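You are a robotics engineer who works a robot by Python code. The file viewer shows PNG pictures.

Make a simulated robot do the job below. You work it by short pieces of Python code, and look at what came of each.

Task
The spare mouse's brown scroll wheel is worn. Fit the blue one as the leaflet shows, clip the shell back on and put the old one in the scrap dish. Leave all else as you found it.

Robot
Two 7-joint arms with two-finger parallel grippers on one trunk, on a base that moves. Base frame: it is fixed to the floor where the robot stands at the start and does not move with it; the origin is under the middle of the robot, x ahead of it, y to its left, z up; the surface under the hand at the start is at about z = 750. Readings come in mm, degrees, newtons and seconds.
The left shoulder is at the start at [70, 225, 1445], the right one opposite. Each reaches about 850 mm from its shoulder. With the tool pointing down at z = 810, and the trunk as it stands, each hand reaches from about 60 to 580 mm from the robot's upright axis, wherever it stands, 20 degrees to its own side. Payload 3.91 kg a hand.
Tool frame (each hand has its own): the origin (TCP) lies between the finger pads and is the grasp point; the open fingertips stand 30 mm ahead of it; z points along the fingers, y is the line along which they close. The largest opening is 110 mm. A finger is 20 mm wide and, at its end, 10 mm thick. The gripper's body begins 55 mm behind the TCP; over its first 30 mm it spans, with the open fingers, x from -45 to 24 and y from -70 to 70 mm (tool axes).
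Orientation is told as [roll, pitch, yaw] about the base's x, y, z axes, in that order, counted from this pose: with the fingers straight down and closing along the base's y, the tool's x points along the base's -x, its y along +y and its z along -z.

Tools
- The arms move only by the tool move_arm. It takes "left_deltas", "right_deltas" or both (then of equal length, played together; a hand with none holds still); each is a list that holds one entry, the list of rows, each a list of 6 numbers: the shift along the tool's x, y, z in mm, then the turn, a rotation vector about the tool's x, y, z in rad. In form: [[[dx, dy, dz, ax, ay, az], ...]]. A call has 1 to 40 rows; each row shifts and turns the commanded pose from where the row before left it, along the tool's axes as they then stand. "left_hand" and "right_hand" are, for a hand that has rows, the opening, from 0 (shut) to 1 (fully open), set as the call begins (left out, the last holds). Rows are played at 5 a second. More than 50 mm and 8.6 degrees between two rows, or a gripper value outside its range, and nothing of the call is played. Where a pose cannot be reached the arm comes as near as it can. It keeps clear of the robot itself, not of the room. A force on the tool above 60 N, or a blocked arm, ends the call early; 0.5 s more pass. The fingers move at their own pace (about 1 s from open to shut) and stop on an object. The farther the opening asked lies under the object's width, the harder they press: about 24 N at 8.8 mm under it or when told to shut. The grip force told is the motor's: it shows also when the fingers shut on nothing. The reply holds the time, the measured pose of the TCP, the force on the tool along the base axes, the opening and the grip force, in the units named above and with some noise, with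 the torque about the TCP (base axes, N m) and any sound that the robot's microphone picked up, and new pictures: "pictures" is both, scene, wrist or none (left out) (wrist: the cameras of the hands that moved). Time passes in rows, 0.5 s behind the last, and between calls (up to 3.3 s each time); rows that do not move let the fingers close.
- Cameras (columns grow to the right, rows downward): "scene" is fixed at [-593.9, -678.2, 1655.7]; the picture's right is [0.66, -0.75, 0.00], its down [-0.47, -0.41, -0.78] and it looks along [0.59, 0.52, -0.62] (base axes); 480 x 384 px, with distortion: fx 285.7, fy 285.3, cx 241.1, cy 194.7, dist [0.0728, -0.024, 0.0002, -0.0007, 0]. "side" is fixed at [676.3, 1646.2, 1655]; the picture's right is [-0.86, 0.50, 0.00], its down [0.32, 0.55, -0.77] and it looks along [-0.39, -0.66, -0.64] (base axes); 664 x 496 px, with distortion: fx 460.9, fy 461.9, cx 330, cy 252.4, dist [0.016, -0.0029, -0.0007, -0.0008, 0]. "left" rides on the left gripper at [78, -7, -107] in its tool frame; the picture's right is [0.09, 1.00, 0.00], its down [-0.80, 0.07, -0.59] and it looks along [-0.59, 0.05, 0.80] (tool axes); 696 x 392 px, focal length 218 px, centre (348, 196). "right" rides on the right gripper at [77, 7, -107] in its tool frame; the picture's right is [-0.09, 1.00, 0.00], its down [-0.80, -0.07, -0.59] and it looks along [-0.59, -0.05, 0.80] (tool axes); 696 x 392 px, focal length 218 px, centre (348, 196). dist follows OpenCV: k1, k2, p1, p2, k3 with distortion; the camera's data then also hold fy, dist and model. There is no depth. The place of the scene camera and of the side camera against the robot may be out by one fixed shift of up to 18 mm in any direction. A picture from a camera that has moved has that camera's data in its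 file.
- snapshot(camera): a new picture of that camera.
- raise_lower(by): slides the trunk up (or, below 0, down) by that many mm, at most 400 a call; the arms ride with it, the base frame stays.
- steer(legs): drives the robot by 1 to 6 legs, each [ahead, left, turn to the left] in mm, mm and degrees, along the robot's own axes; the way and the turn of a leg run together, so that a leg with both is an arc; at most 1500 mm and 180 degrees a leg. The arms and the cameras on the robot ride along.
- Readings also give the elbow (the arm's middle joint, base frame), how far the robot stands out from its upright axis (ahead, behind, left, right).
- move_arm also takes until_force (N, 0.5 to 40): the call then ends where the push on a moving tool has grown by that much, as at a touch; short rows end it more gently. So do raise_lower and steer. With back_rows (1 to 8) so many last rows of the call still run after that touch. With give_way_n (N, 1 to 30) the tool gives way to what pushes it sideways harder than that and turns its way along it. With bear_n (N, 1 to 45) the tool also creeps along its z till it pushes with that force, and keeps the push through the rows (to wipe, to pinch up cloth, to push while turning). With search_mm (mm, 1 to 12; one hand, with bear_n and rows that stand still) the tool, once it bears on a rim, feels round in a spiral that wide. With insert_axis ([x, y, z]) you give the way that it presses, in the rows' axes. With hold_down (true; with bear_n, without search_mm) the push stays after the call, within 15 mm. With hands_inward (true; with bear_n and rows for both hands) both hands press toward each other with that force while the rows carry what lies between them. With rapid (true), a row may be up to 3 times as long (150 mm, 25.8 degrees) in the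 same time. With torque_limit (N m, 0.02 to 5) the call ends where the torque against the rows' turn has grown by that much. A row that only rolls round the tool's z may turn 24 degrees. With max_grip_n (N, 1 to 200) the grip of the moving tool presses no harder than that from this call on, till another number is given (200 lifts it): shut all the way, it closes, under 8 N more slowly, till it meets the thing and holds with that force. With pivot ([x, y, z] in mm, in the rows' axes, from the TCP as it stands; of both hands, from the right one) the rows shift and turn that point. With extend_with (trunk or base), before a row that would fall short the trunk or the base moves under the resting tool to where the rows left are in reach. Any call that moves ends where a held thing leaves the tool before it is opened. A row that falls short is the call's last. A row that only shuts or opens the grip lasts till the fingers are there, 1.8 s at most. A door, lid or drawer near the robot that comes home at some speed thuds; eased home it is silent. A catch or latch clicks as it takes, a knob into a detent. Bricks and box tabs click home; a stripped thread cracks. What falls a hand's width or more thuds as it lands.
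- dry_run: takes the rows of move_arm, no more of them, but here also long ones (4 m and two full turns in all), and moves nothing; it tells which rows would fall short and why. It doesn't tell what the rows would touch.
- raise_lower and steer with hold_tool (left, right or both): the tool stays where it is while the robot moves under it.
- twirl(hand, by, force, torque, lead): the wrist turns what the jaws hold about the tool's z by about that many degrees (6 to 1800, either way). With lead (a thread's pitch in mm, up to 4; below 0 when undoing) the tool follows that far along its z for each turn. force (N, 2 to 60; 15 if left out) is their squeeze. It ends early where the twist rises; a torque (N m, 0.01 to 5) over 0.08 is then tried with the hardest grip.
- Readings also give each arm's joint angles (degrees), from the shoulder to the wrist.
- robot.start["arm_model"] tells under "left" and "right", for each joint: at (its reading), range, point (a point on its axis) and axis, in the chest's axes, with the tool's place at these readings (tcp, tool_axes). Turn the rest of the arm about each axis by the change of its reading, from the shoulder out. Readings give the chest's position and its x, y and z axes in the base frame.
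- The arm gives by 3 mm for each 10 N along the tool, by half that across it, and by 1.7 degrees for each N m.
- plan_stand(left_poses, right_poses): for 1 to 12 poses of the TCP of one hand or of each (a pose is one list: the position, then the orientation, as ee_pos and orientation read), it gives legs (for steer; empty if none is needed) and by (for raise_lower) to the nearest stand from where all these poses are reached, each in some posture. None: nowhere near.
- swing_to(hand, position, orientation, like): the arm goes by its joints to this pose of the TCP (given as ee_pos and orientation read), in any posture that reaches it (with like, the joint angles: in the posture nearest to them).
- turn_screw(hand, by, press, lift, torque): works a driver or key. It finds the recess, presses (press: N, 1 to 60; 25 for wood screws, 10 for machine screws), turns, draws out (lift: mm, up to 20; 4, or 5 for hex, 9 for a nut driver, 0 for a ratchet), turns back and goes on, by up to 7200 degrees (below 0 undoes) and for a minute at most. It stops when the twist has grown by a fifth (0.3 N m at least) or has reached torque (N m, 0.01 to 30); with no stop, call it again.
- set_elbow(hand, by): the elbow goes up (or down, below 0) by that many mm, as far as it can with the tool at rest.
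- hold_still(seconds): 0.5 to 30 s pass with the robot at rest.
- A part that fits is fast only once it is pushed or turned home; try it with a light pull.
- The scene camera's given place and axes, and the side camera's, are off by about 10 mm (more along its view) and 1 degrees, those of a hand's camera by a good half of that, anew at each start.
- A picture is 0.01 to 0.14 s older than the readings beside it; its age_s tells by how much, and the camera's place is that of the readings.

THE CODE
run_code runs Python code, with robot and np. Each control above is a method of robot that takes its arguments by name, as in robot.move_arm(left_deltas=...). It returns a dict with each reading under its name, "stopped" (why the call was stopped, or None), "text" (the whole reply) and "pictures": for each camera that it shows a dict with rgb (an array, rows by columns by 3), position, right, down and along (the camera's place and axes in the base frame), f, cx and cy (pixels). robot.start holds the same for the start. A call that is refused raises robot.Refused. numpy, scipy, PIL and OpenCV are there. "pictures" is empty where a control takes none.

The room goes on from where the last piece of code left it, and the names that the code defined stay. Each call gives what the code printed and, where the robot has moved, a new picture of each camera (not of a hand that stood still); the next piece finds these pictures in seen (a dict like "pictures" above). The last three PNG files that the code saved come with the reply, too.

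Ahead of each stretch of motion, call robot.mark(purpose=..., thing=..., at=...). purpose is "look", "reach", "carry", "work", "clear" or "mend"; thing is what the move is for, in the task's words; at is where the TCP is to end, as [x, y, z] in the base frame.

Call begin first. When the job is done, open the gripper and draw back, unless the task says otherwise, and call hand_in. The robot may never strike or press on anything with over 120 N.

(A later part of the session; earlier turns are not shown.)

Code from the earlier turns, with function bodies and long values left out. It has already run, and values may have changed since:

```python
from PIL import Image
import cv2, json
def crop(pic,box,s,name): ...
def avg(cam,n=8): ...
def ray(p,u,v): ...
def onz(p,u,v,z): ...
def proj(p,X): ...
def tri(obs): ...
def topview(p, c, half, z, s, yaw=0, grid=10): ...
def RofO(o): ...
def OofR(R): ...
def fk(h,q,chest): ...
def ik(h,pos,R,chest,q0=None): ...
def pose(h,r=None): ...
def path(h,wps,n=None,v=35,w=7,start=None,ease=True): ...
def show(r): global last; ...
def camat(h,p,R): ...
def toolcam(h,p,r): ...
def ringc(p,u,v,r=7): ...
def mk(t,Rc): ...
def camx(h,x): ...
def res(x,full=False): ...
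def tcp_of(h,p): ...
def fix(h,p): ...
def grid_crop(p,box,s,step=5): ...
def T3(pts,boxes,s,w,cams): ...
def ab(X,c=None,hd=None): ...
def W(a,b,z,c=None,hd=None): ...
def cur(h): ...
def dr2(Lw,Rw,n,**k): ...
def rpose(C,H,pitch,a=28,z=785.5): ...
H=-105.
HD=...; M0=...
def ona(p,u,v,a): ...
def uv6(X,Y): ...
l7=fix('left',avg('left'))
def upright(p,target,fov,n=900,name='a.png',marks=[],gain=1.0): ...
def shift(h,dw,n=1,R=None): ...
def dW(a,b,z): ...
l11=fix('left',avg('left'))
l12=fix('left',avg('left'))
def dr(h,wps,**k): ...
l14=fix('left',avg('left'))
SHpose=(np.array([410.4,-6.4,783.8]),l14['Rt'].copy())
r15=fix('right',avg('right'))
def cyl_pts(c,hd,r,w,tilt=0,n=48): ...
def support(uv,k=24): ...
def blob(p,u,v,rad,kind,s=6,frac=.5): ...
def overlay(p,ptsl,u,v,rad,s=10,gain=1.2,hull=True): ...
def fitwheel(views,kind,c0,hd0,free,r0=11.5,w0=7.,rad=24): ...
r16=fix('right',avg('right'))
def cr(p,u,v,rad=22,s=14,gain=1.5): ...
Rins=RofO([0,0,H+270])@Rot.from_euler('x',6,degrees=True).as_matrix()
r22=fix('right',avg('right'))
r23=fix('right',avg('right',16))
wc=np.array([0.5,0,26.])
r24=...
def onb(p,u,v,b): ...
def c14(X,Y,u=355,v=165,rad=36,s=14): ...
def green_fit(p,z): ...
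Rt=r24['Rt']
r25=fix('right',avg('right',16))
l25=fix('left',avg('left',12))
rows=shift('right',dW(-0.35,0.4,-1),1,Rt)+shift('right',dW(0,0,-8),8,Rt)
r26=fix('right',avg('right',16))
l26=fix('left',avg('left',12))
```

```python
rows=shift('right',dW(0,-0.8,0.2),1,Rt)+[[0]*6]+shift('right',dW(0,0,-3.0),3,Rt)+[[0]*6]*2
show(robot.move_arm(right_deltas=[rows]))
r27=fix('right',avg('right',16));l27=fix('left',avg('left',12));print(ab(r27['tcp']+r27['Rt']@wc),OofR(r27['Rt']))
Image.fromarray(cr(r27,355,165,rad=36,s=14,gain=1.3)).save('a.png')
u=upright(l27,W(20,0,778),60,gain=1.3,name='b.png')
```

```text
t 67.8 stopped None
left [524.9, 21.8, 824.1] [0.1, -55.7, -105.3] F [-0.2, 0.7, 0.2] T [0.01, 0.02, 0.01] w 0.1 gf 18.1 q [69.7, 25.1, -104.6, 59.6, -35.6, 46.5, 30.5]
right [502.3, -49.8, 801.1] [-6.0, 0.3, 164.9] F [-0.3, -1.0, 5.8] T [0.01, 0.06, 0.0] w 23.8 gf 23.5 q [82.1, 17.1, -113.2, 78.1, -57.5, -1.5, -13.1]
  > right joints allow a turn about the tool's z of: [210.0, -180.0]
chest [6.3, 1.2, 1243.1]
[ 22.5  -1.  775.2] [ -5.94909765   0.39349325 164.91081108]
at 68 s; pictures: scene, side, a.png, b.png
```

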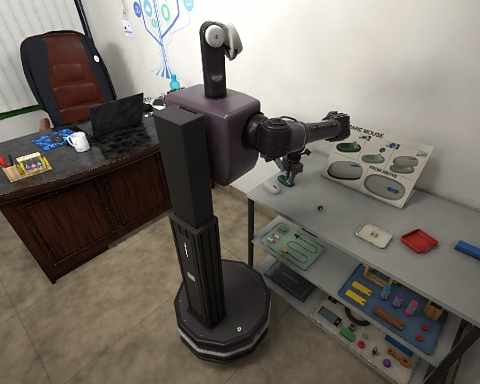

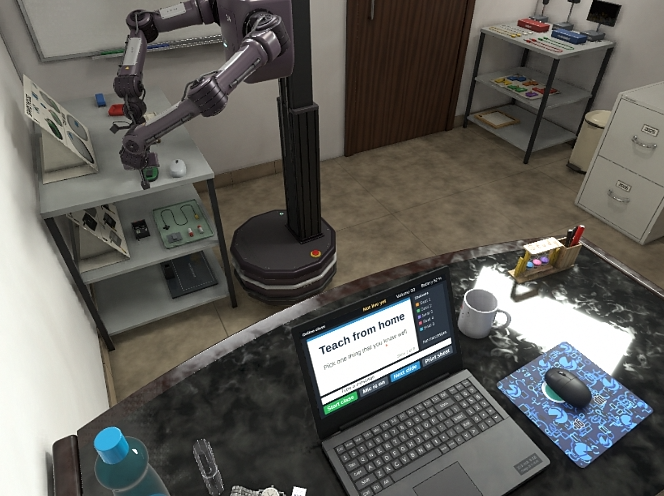

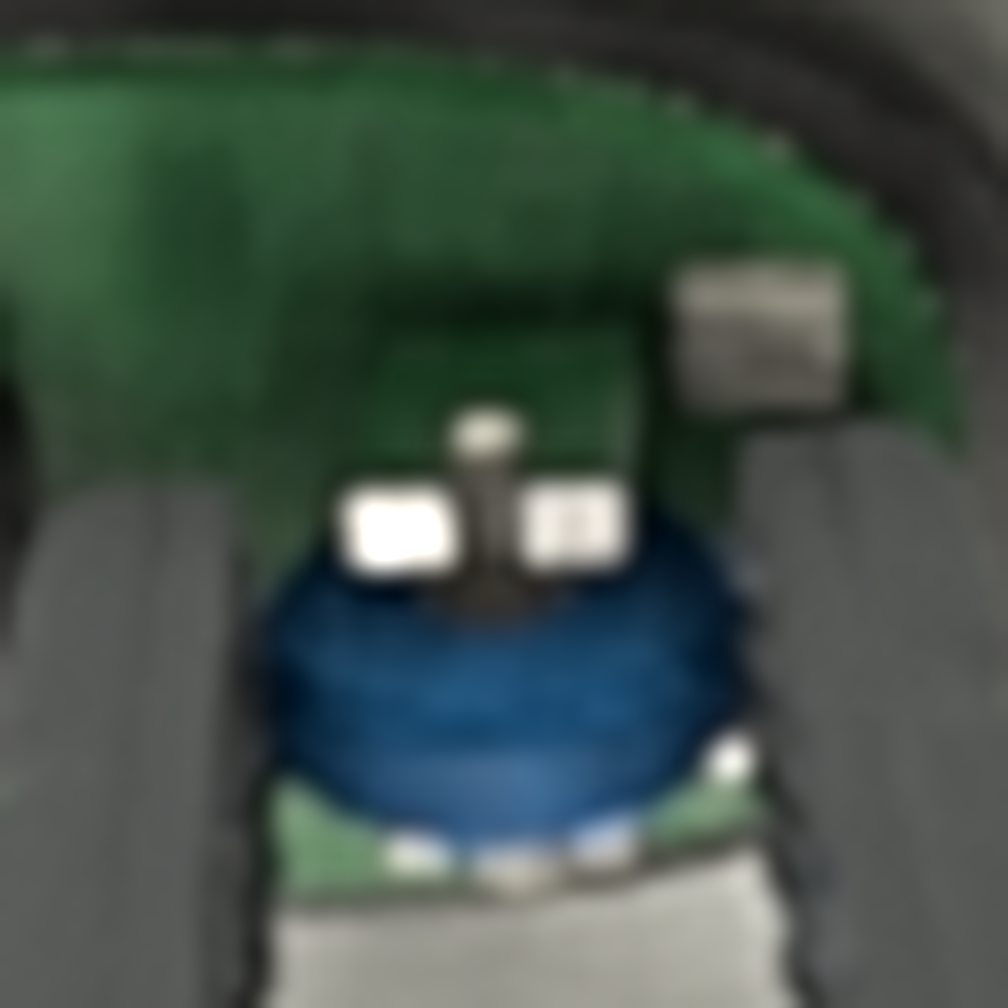

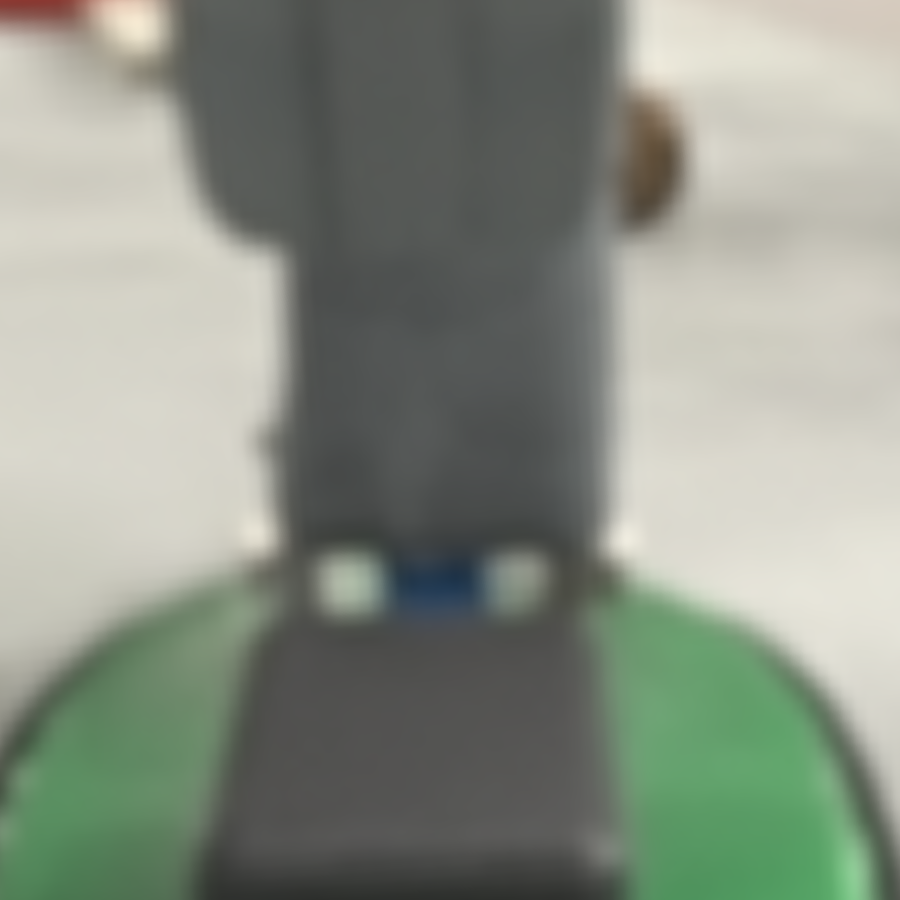

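```python
robot.mark(purpose='clear',thing='blue wheel',at=W(26,0,835).tolist())
rows=shift('right',dW(0,0,1.5),1,Rt)+[[0]*6]*2+shift('right',dW(0,0,10),1,Rt)+shift('right',dW(3,0,22),1,Rt)
show(robot.move_arm(right_deltas=[rows],right_hand=0.3))
r28=fix('right',avg('right',16));l28=fix('left',avg('left',12))
Image.fromarray(cr(r28,355,150,rad=36,s=14,gain=1.3)).save('a.png')
u=upright(l28,W(20,0,778),60,gain=1.3,name='b.png')
xo,e=fitwheel([r22,r23],'brown',np.array([418,-275,761.7]),50,[20,20,.2,10,1,1,.5],r0=12,w0=6.7,rad=26);print(xo.round(1),e)
```

```text
t 69.3 stopped None
left [525.2, 22.0, 824.2] [0.1, -55.7, -105.3] F [-0.2, 0.4, 0.5] T [0.01, -0.02, 0.03] w 0.1 gf 18.1 q [69.7, 25.2, -104.5, 59.7, -35.7, 46.4, 30.5]
right [501.7, -54.1, 833.8] [-6.0, 0.3, 164.9] F [0.7, 0.0, 0.0] T [0.0, -0.01, 0.02] w 32.7 gf 0.0 q [85.3, 19.5, -111.3, 82.7, -60.7, -0.9, -11.4]
  > right joints allow a turn about the tool's z of: [200.0, -180.0]
chest [5.4, 0.5, 1243.0]
[ 418.  -274.7  761.7   47.9   11.8    6.2    0. ] [0.94 0.86]
at 69 s; pictures: scene, right, side, a.png, b.png
```

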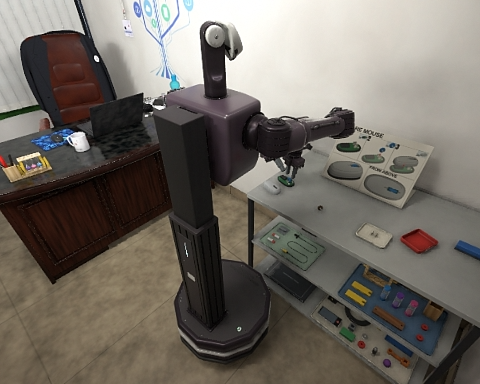

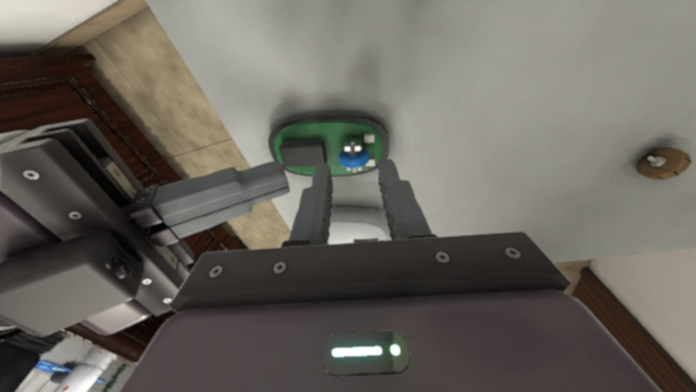

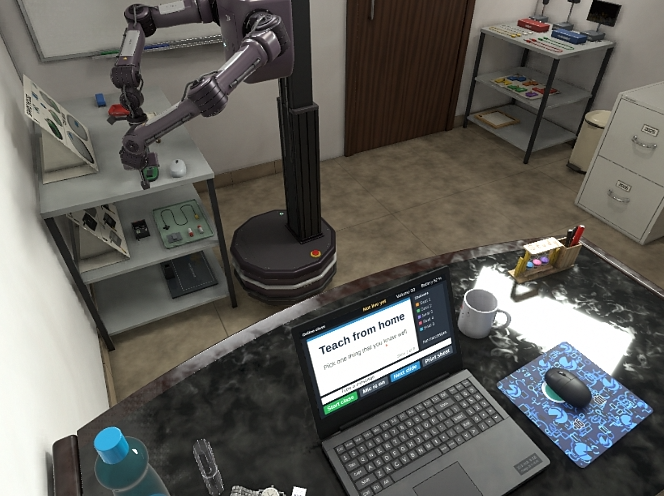

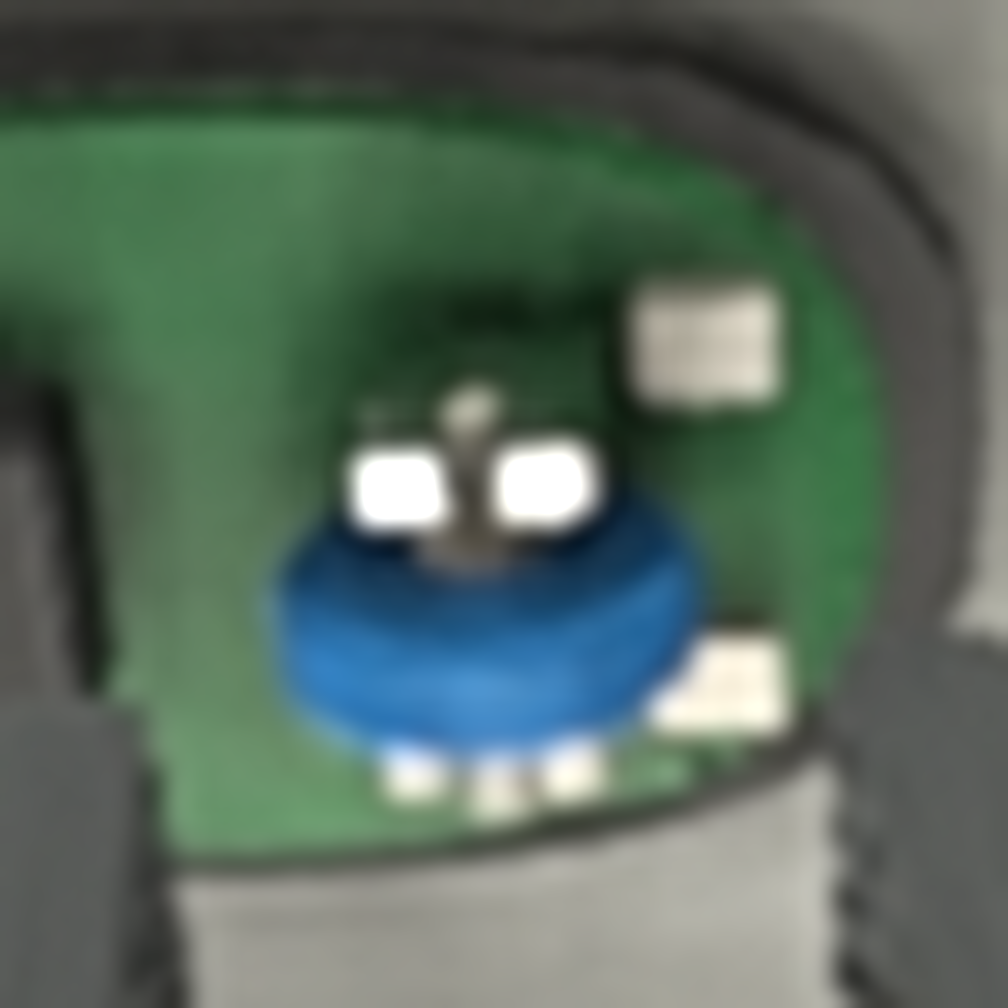

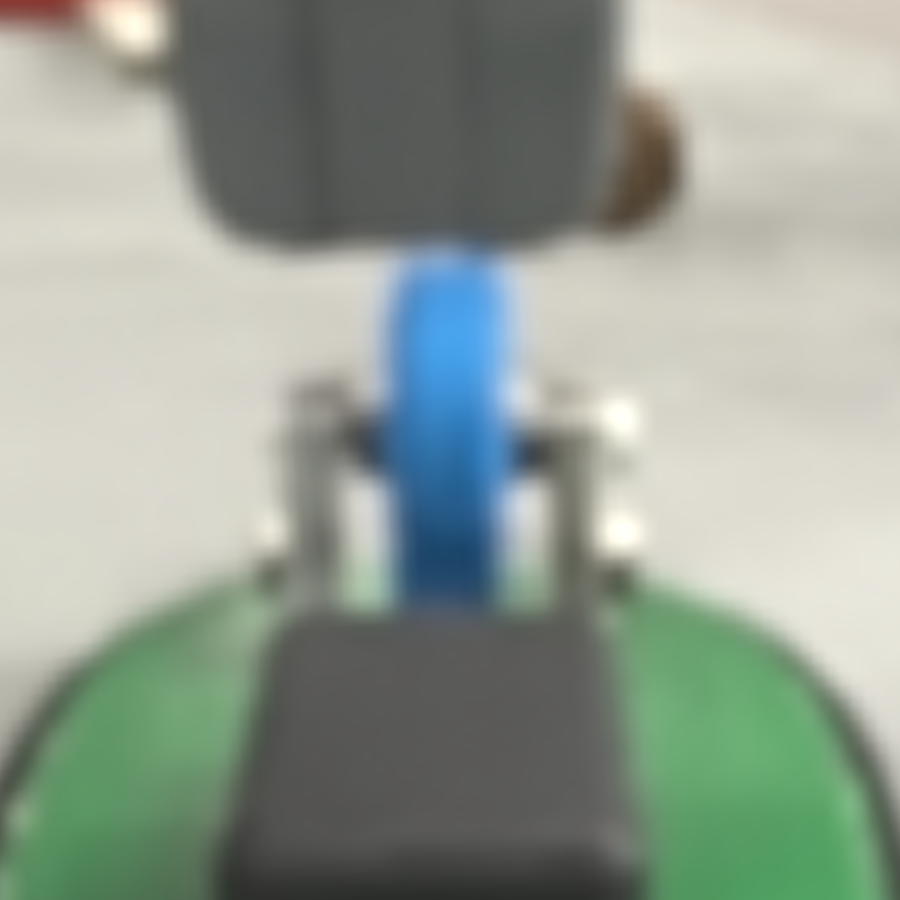

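```python
Ro=RofO([0,0,229])
robot.mark(purpose='reach',thing="spare mouse's shell",at=SHpose[0].tolist())
Rr=path('right',[([480,-130,850],RofO([-3,0,188])),([425,-262,835],RofO([0,0,225])),([418,-274.7,815],Ro)],n=15,start=(np.array([501.7,-53.7,833.9]),r28['Rt']),v=18)
Rs=RofO([0,-0.15,-104.85])
L=[[0]*6]*2+path('left',[([490,20,838],RofO([0,-40,H])),([420,-3,838],RofO([0,-6,H])),(SHpose[0]+[0,0,38],Rs)],n=13,start=(np.array([525.1,22,824.1]),l28['Rt']),v=12)
d=robot.dry_run(left_deltas=[L],right_deltas=[Rr])['text'];print(d,np.degrees(np.linalg.norm(np.array(Rr)[:,3:],axis=1).max()),np.degrees(np.linalg.norm(np.array(L)[:,3:],axis=1).max()))
if 'every row' in d:
    show(robot.move_arm(left_deltas=[L],right_deltas=[Rr],left_hand=0.68,right_hand=0.36))
    r29=fix('right',avg('right'));l29=fix('left',avg('left',12));print(l29['tcp'],OofR(l29['Rt']))
    Image.fromarray(np.hstack([topview(l29,SHpose[0],60,775,5.5,yaw=H),topview(l14,SHpose[0],60,775,5.5,yaw=H)])).save('a.png')
    Image.fromarray(np.hstack([topview(l29,M0,60,760,5.5,yaw=H),topview(l14,M0,60,760,5.5,yaw=H)])).save('b.png')
```

```text
every row is in reach 5.329256699589324 5.67356552622645
t 73.1 stopped None
left [409.7, -7.2, 822.0] [0.1, -0.3, -104.7] F [-1.4, -0.6, 0.1] T [0.04, 0.03, 0.01] w 74.8 gf 0.0 q [84.4, 9.3, -112.1, 91.3, -66.7, -6.3, 67.0]
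right [417.2, -274.5, 812.8] [-0.3, 0.0, -131.0] F [-0.1, -0.2, -0.1] T [-0.02, -0.04, -0.05] w 39.7 gf 0.0 q [91.6, 54.4, -123.9, 104.9, -58.0, -7.0, -90.8]
  > left joints allow a turn about the tool's z of: [260.0, -110.0]
  > right joints allow a turn about the tool's z of: [270.0, -90.0]
chest [5.4, -1.2, 1237.7]
[410.16022081  -8.46185635 821.11780993] [   0.11860585   -0.22144372 -104.78390882]
at 73 s; pictures: scene, right, left, side, a.png, b.png
```

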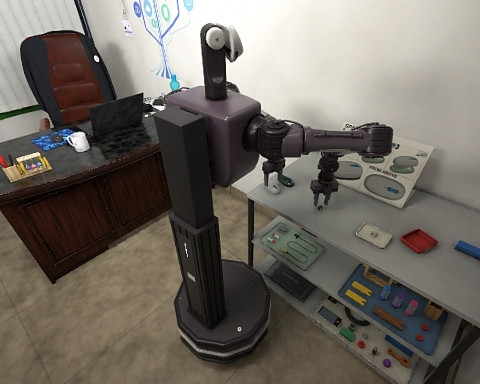

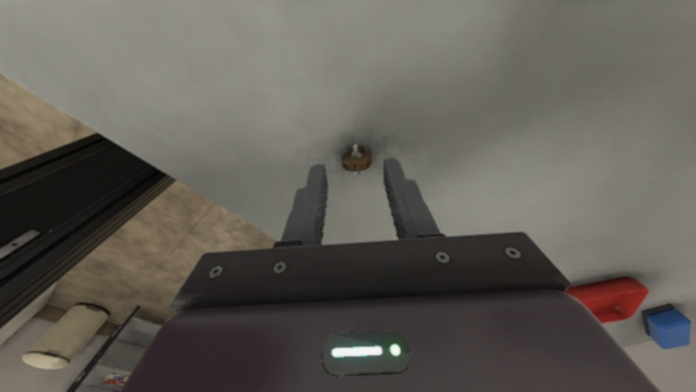

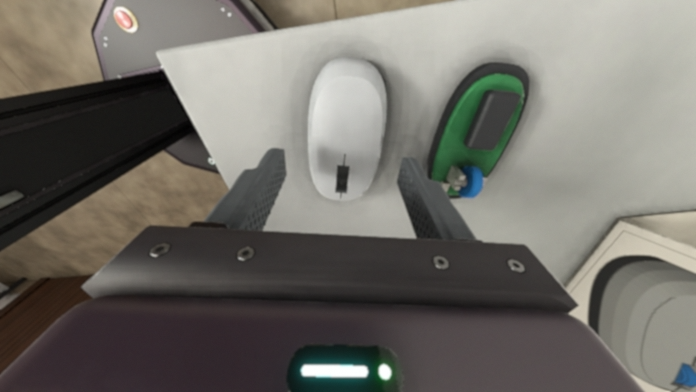

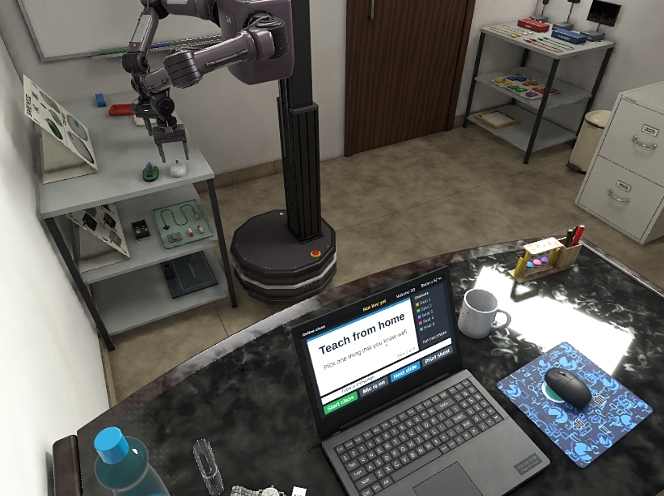

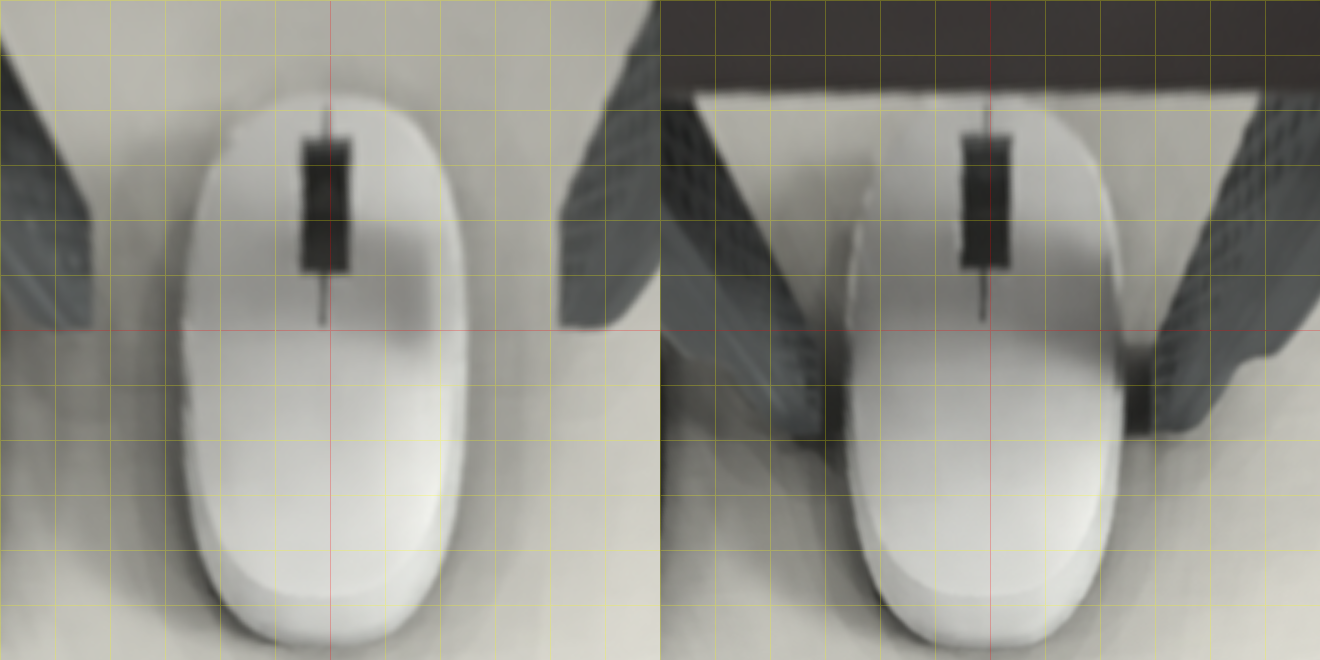

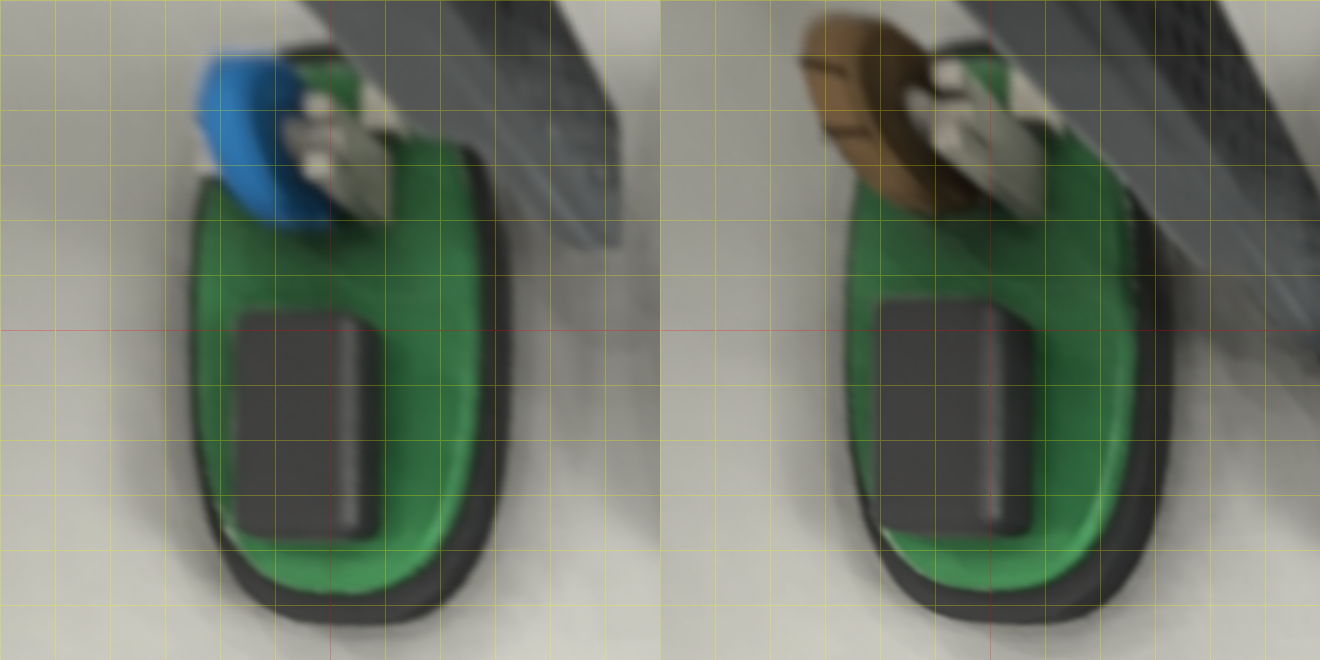

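```python
xo,e=fitwheel([r29],'brown',np.array([418,-275,761.7]),50,[20,20,.2,10,1,1,.5],r0=12,w0=6.7,rad=26)
rel=r29['Rt'].T@(xo[:3]-r29['tcp']);print(xo.round(1),e,rel)
dl=l29['Rt'].T@np.array([1.7,1.8,-37.2]);dr_=rel-[0,0,25.5]
fr=[.25,.35,.28,.12]
show(robot.move_arm(left_deltas=[[np.r_[dl*f,0,0,0].tolist() for f in fr]],right_deltas=[[np.r_[dr_*f,0,0,0].tolist() for f in fr]]))
show(robot.move_arm(left_deltas=[[[0]*6]*3],right_deltas=[[[0]*6]*3],left_hand=0.0,right_hand=0.0))
l30=fix('left',avg('left',12));print(l30['tcp'],OofR(l30['Rt']))
Image.fromarray(np.hstack([grid_crop(p,(290,55,400,245),5) for p in (l14,l30)])).save('b.png')
```

```text
[ 4.166e+02 -2.757e+02  7.617e+02  5.000e+01  1.180e+01  7.400e+00
  3.000e-01] [0.92] [-3.17039708e-02  1.87041361e+00  5.10854370e+01]
t 74.2 stopped None
left [410.0, -4.8, 783.1] [0.1, -0.4, -104.7] F [0.2, 0.3, -0.2] T [-0.04, -0.01, 0.02] w 74.8 gf 0.0 q [80.0, 8.0, -114.9, 86.0, -62.8, -8.3, 63.5]
right [420.7, -274.5, 787.2] [-0.3, -0.1, -131.0] F [-0.1, -0.3, -0.3] T [0.01, 0.01, -0.01] w 39.7 gf 0.1 q [88.4, 51.6, -125.6, 100.8, -53.8, -7.4, -91.9]
  > left joints allow a turn about the tool's z of: [250.0, -120.0]
  > right joints allow a turn about the tool's z of: [270.0, -80.0]
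chest [5.4, -2.3, 1240.7]
t 75.8 stopped None
left [410.4, -5.3, 783.6] [-0.1, -0.1, -104.7] F [-0.9, -0.1, 2.2] T [0.01, -0.02, 0.04] w 57.3 gf 24.4 q [80.0, 7.7, -114.8, 85.6, -63.0, -8.1, 63.5]
right [420.7, -274.5, 787.4] [-0.3, 0.0, -131.0] F [0.2, -1.1, 0.1] T [-0.01, 0.02, -0.04] w 23.4 gf 24.0 q [88.4, 51.6, -125.6, 100.7, -53.8, -7.2, -91.9]
  > left joints allow a turn about the tool's z of: [250.0, -120.0]
  > right joints allow a turn about the tool's z of: [270.0, -80.0]
chest [5.0, -2.4, 1240.7]
[411.49186126  -7.20259869 784.87352611] [  -0.11767402   -0.13823508 -104.770048  ]
at 76 s; pictures: scene, right, left, side, b.png
```

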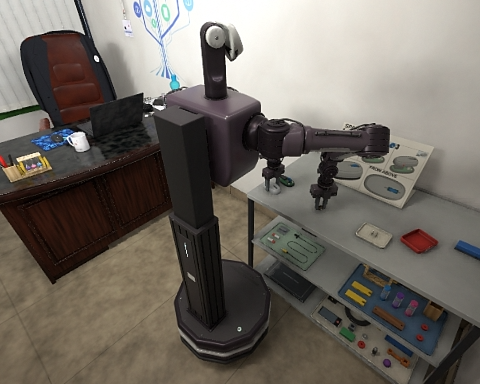

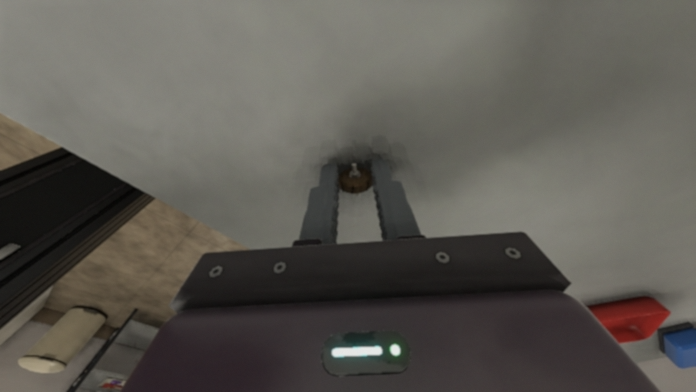

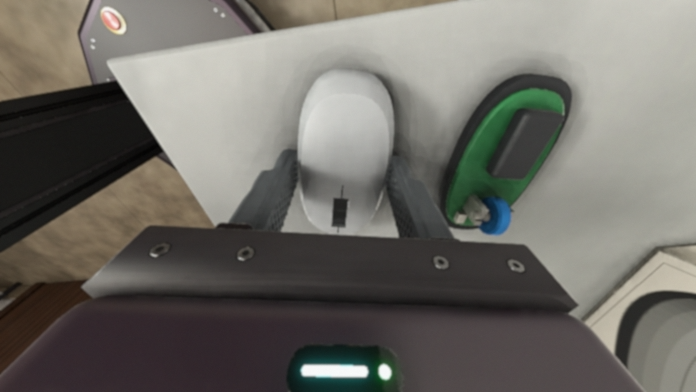

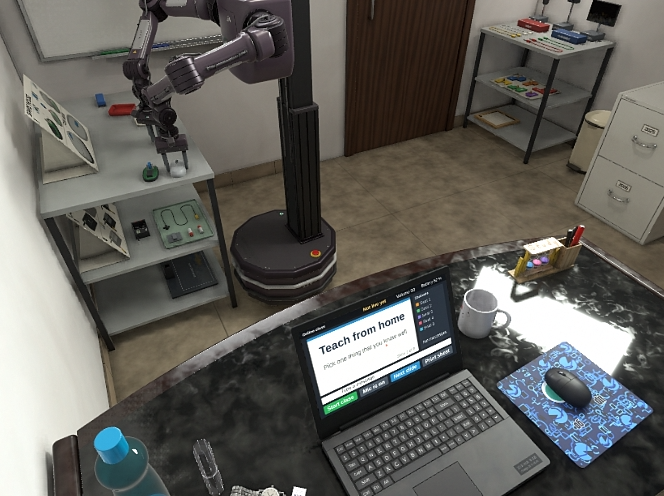

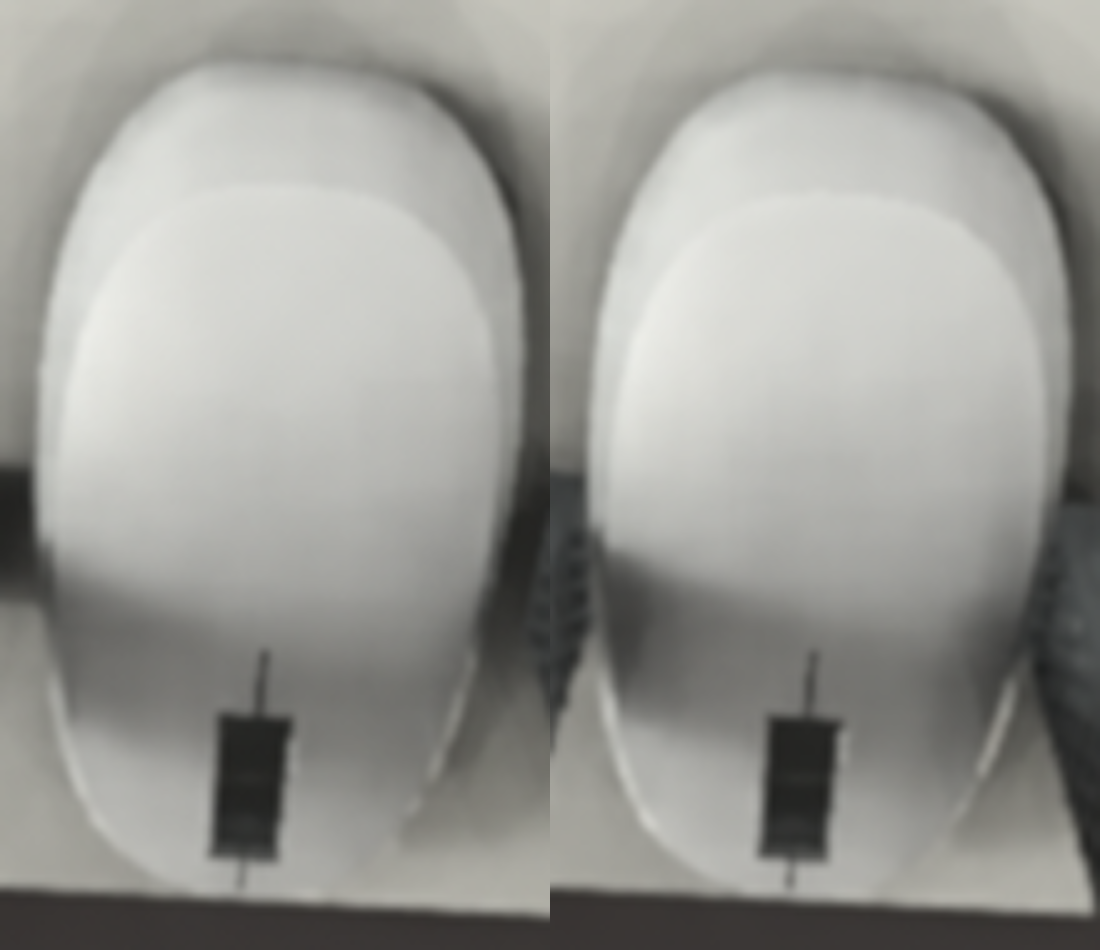

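```python
robot.mark(purpose='carry',thing="spare mouse's shell",at=W(2,0.7,792.5).tolist())
Rs=RofO([-0.2,0.0,-104.9])
st=(np.array([410.8,-6,783.5]),l30['Rt'])
L=path('left',[([411.5,-6.2,806],Rs),([440,-12,834],Rs),(W(2,-6,836),Rs),(W(2,0.6,828),Rs)],n=11,start=st,v=15)
show(robot.move_arm(left_deltas=[L+[[0]*6]]))
l31=fix('left',avg('left',12));print(ab(l31['tcp']),OofR(l31['Rt']))
Image.fromarray(np.hstack([grid_crop(p,(290,45,400,245),5) for p in (l12,l31)])).save('b.png')
Image.fromarray(np.hstack([topview(p,W(-45,0,0),25,757,12,yaw=H,grid=5) for p in (l12,l31)])).save('a.png')
```

```text
t 78.5 stopped None
left [510.0, -26.4, 828.7] [-0.1, -0.1, -104.7] F [-0.9, 0.1, -0.4] T [-0.01, -0.01, -0.01] w 57.3 gf 24.0 q [84.1, -1.0, -113.0, 62.9, -66.7, 4.8, 51.4]
right [420.8, -274.5, 787.3] [-0.3, 0.0, -131.0] F [-1.2, -0.8, 0.8] T [0.02, -0.02, -0.01] w 23.4 gf 24.0 q [88.0, 51.3, -125.7, 100.3, -53.3, -7.4, -92.0]
  > left joints allow a turn about the tool's z of: [250.0, -130.0]
chest [5.7, -2.2, 1245.3]
[1.400e+00 2.000e-01 8.285e+02] [-1.32601808e-01 -6.58442552e-02 -1.04745705e+02]
at 78 s; pictures: scene, left, side, b.png, a.png
```

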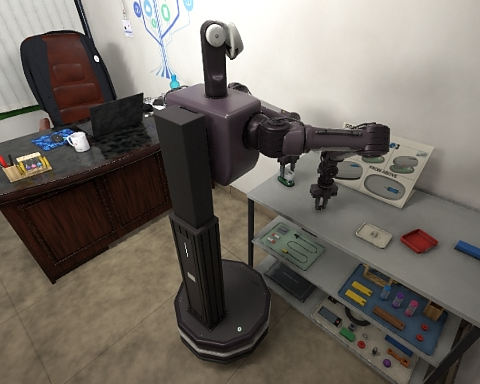

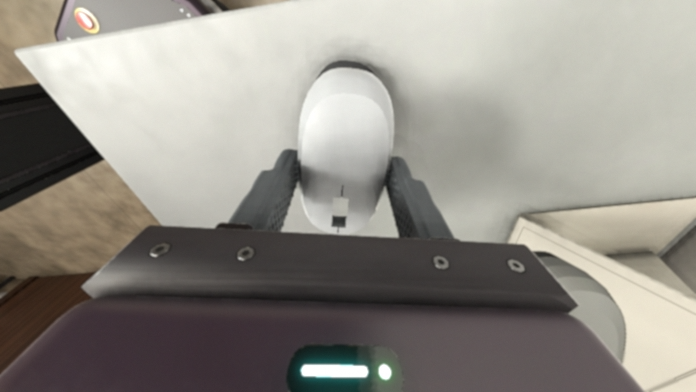

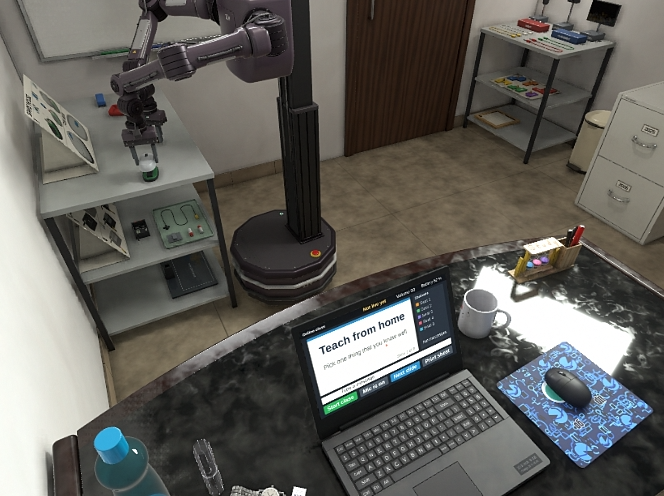

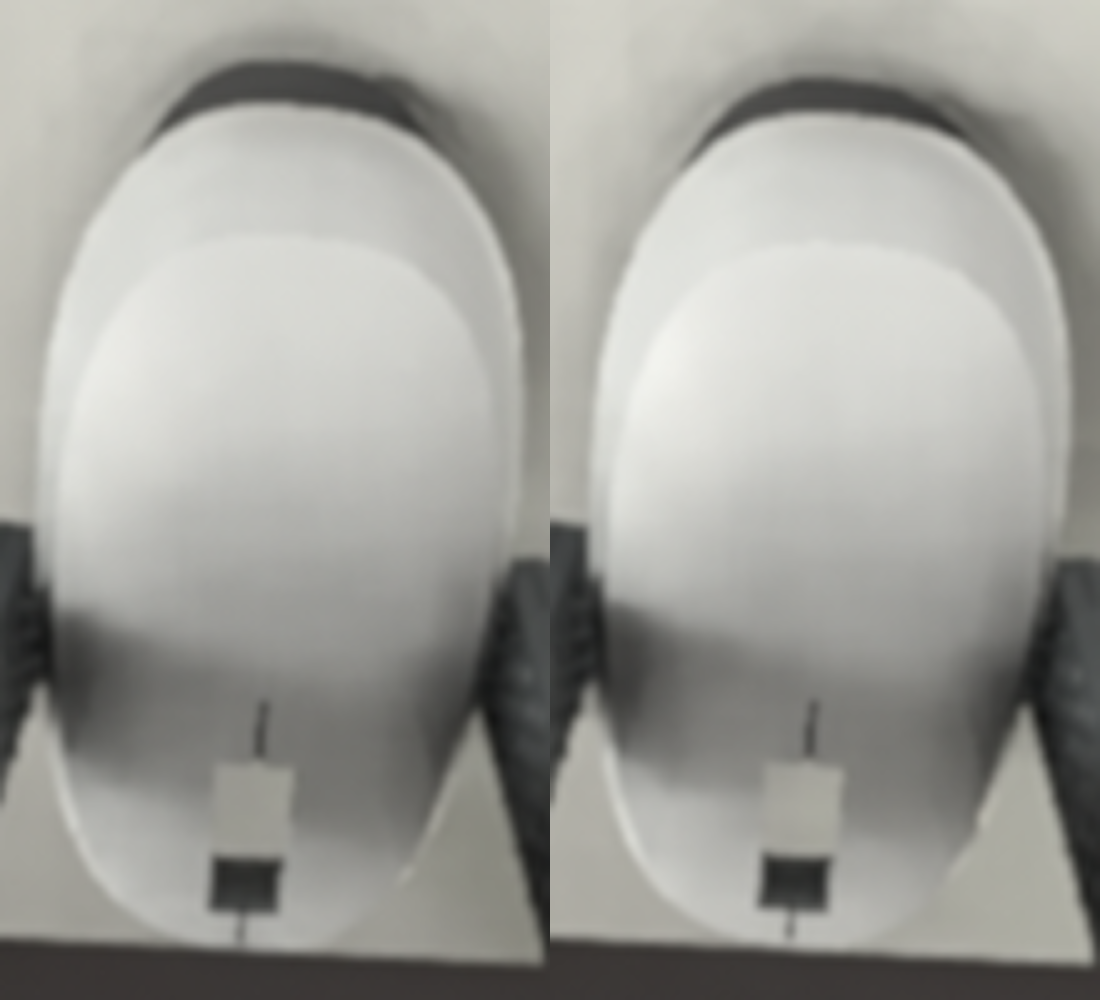

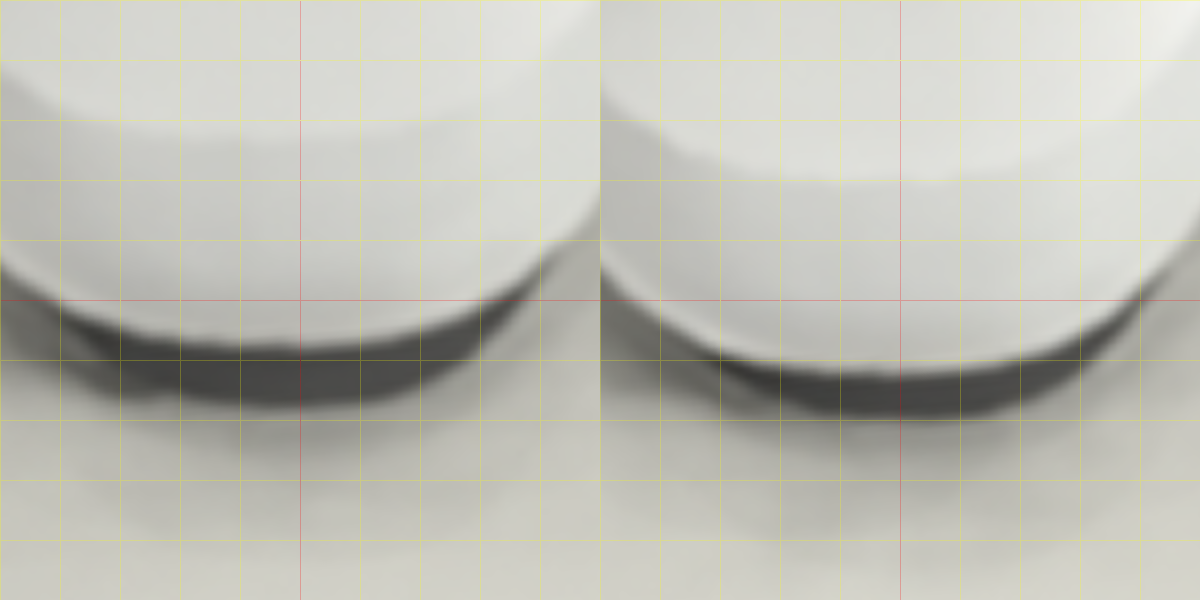

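```python
Rt=l31['Rt']
rows=shift('left',dW(0.5,0,-22),3,Rt)+shift('left',dW(0,0,-7.3),2,Rt)
show(robot.move_arm(left_deltas=[rows+[[0]*6]],until_force=4))
l32=fix('left',avg('left',16));print(ab(l32['tcp']),OofR(l32['Rt']))
Image.fromarray(np.hstack([cr(p,341,212,rad=24,s=8,gain=1.8) for p in (l7,l11,l32)])).save('b.png')
Image.fromarray(np.vstack([grid_crop(p,(295,55,400,90),10) for p in (l7,l11,l32)])).save('a.png')
```

```text
t 80.9 stopped None
left [509.3, -25.7, 800.3] [-0.1, -0.1, -104.7] F [-0.4, 0.6, 0.3] T [0.0, 0.0, 0.0] w 57.3 gf 24.0 q [80.8, -2.5, -114.7, 59.0, -64.3, 4.1, 49.7]
right [420.9, -274.5, 787.2] [-0.4, 0.0, -131.1] F [0.7, 0.4, -0.3] T [-0.01, 0.01, -0.04] w 23.4 gf 23.9 q [87.9, 51.3, -125.7, 100.3, -53.3, -7.4, -92.0]
  > left joints allow a turn about the tool's z of: [240.0, -140.0]
chest [5.7, -2.3, 1245.3]
[  1.2   1.5 800.5] [-1.04714256e-02 -9.36347144e-02 -1.04834556e+02]
at 81 s; pictures: scene, left, side, b.png, a.png
```

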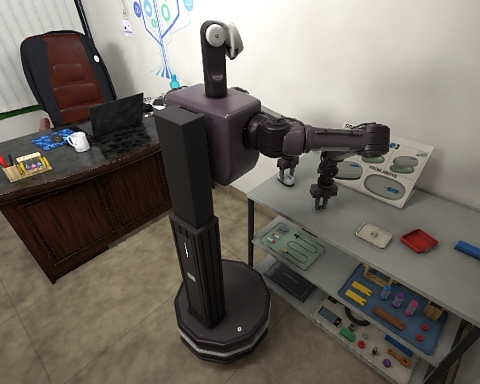

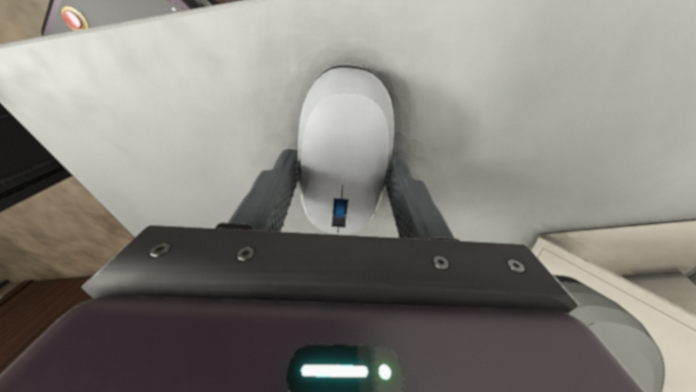

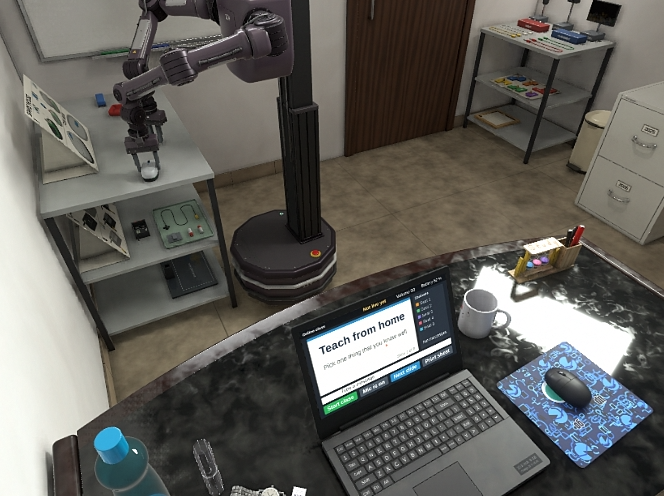

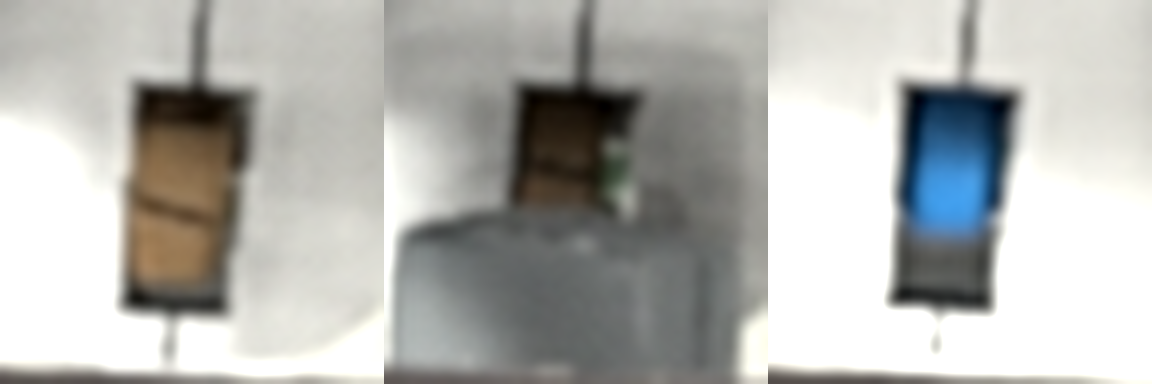

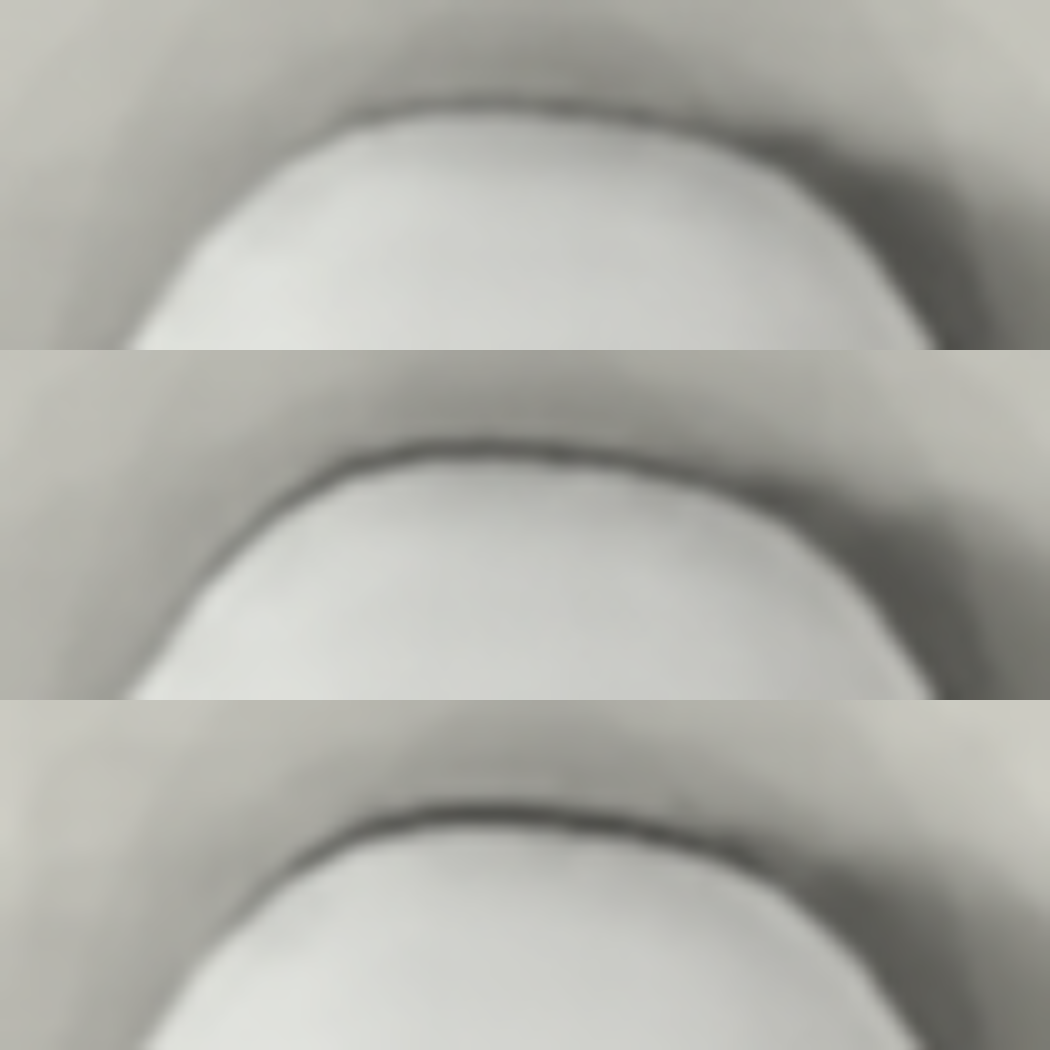

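```python
robot.mark(purpose='work',thing="spare mouse's shell (clip on)",at=W(2,0.7,792).tolist())
rows=shift('left',dW(0.3,0,-2),1,Rt)+shift('left',dW(0,0,-10),8,Rt)
show(robot.move_arm(left_deltas=[rows],until_force=16))
l33=fix('left',avg('left',16));print(ab(l33['tcp']),OofR(l33['Rt']))
Image.fromarray(np.hstack([cr(p,341,212,rad=24,s=8,gain=1.8) for p in (l7,l32,l33)])).save('b.png')
Image.fromarray(np.vstack([grid_crop(p,(295,55,400,90),10) for p in (l7,l32,l33)])).save('a.png')
```

```text
t 82.9 stopped None
left [510.2, -25.1, 794.1] [-0.1, -0.1, -104.7] F [-2.0, 2.4, 10.7] T [0.04, 0.05, -0.02] w 57.3 gf 23.7 q [79.8, -3.4, -115.1, 56.9, -63.8, 4.3, 48.9]
right [420.3, -274.2, 787.6] [-0.3, 0.0, -131.0] F [0.1, -0.4, 0.3] T [0.0, 0.0, 0.02] w 23.4 gf 23.6 q [87.9, 51.2, -125.7, 100.1, -53.3, -7.3, -92.1]
  > left joints allow a turn about the tool's z of: [240.0, -190.0]
  > heard: snap
chest [4.4, -1.9, 1245.0]
[  2.9   1.  793.6] [-1.28139344e-01 -8.69683829e-02 -1.04632371e+02]
at 83 s; pictures: scene, left, side, b.png, a.png
```

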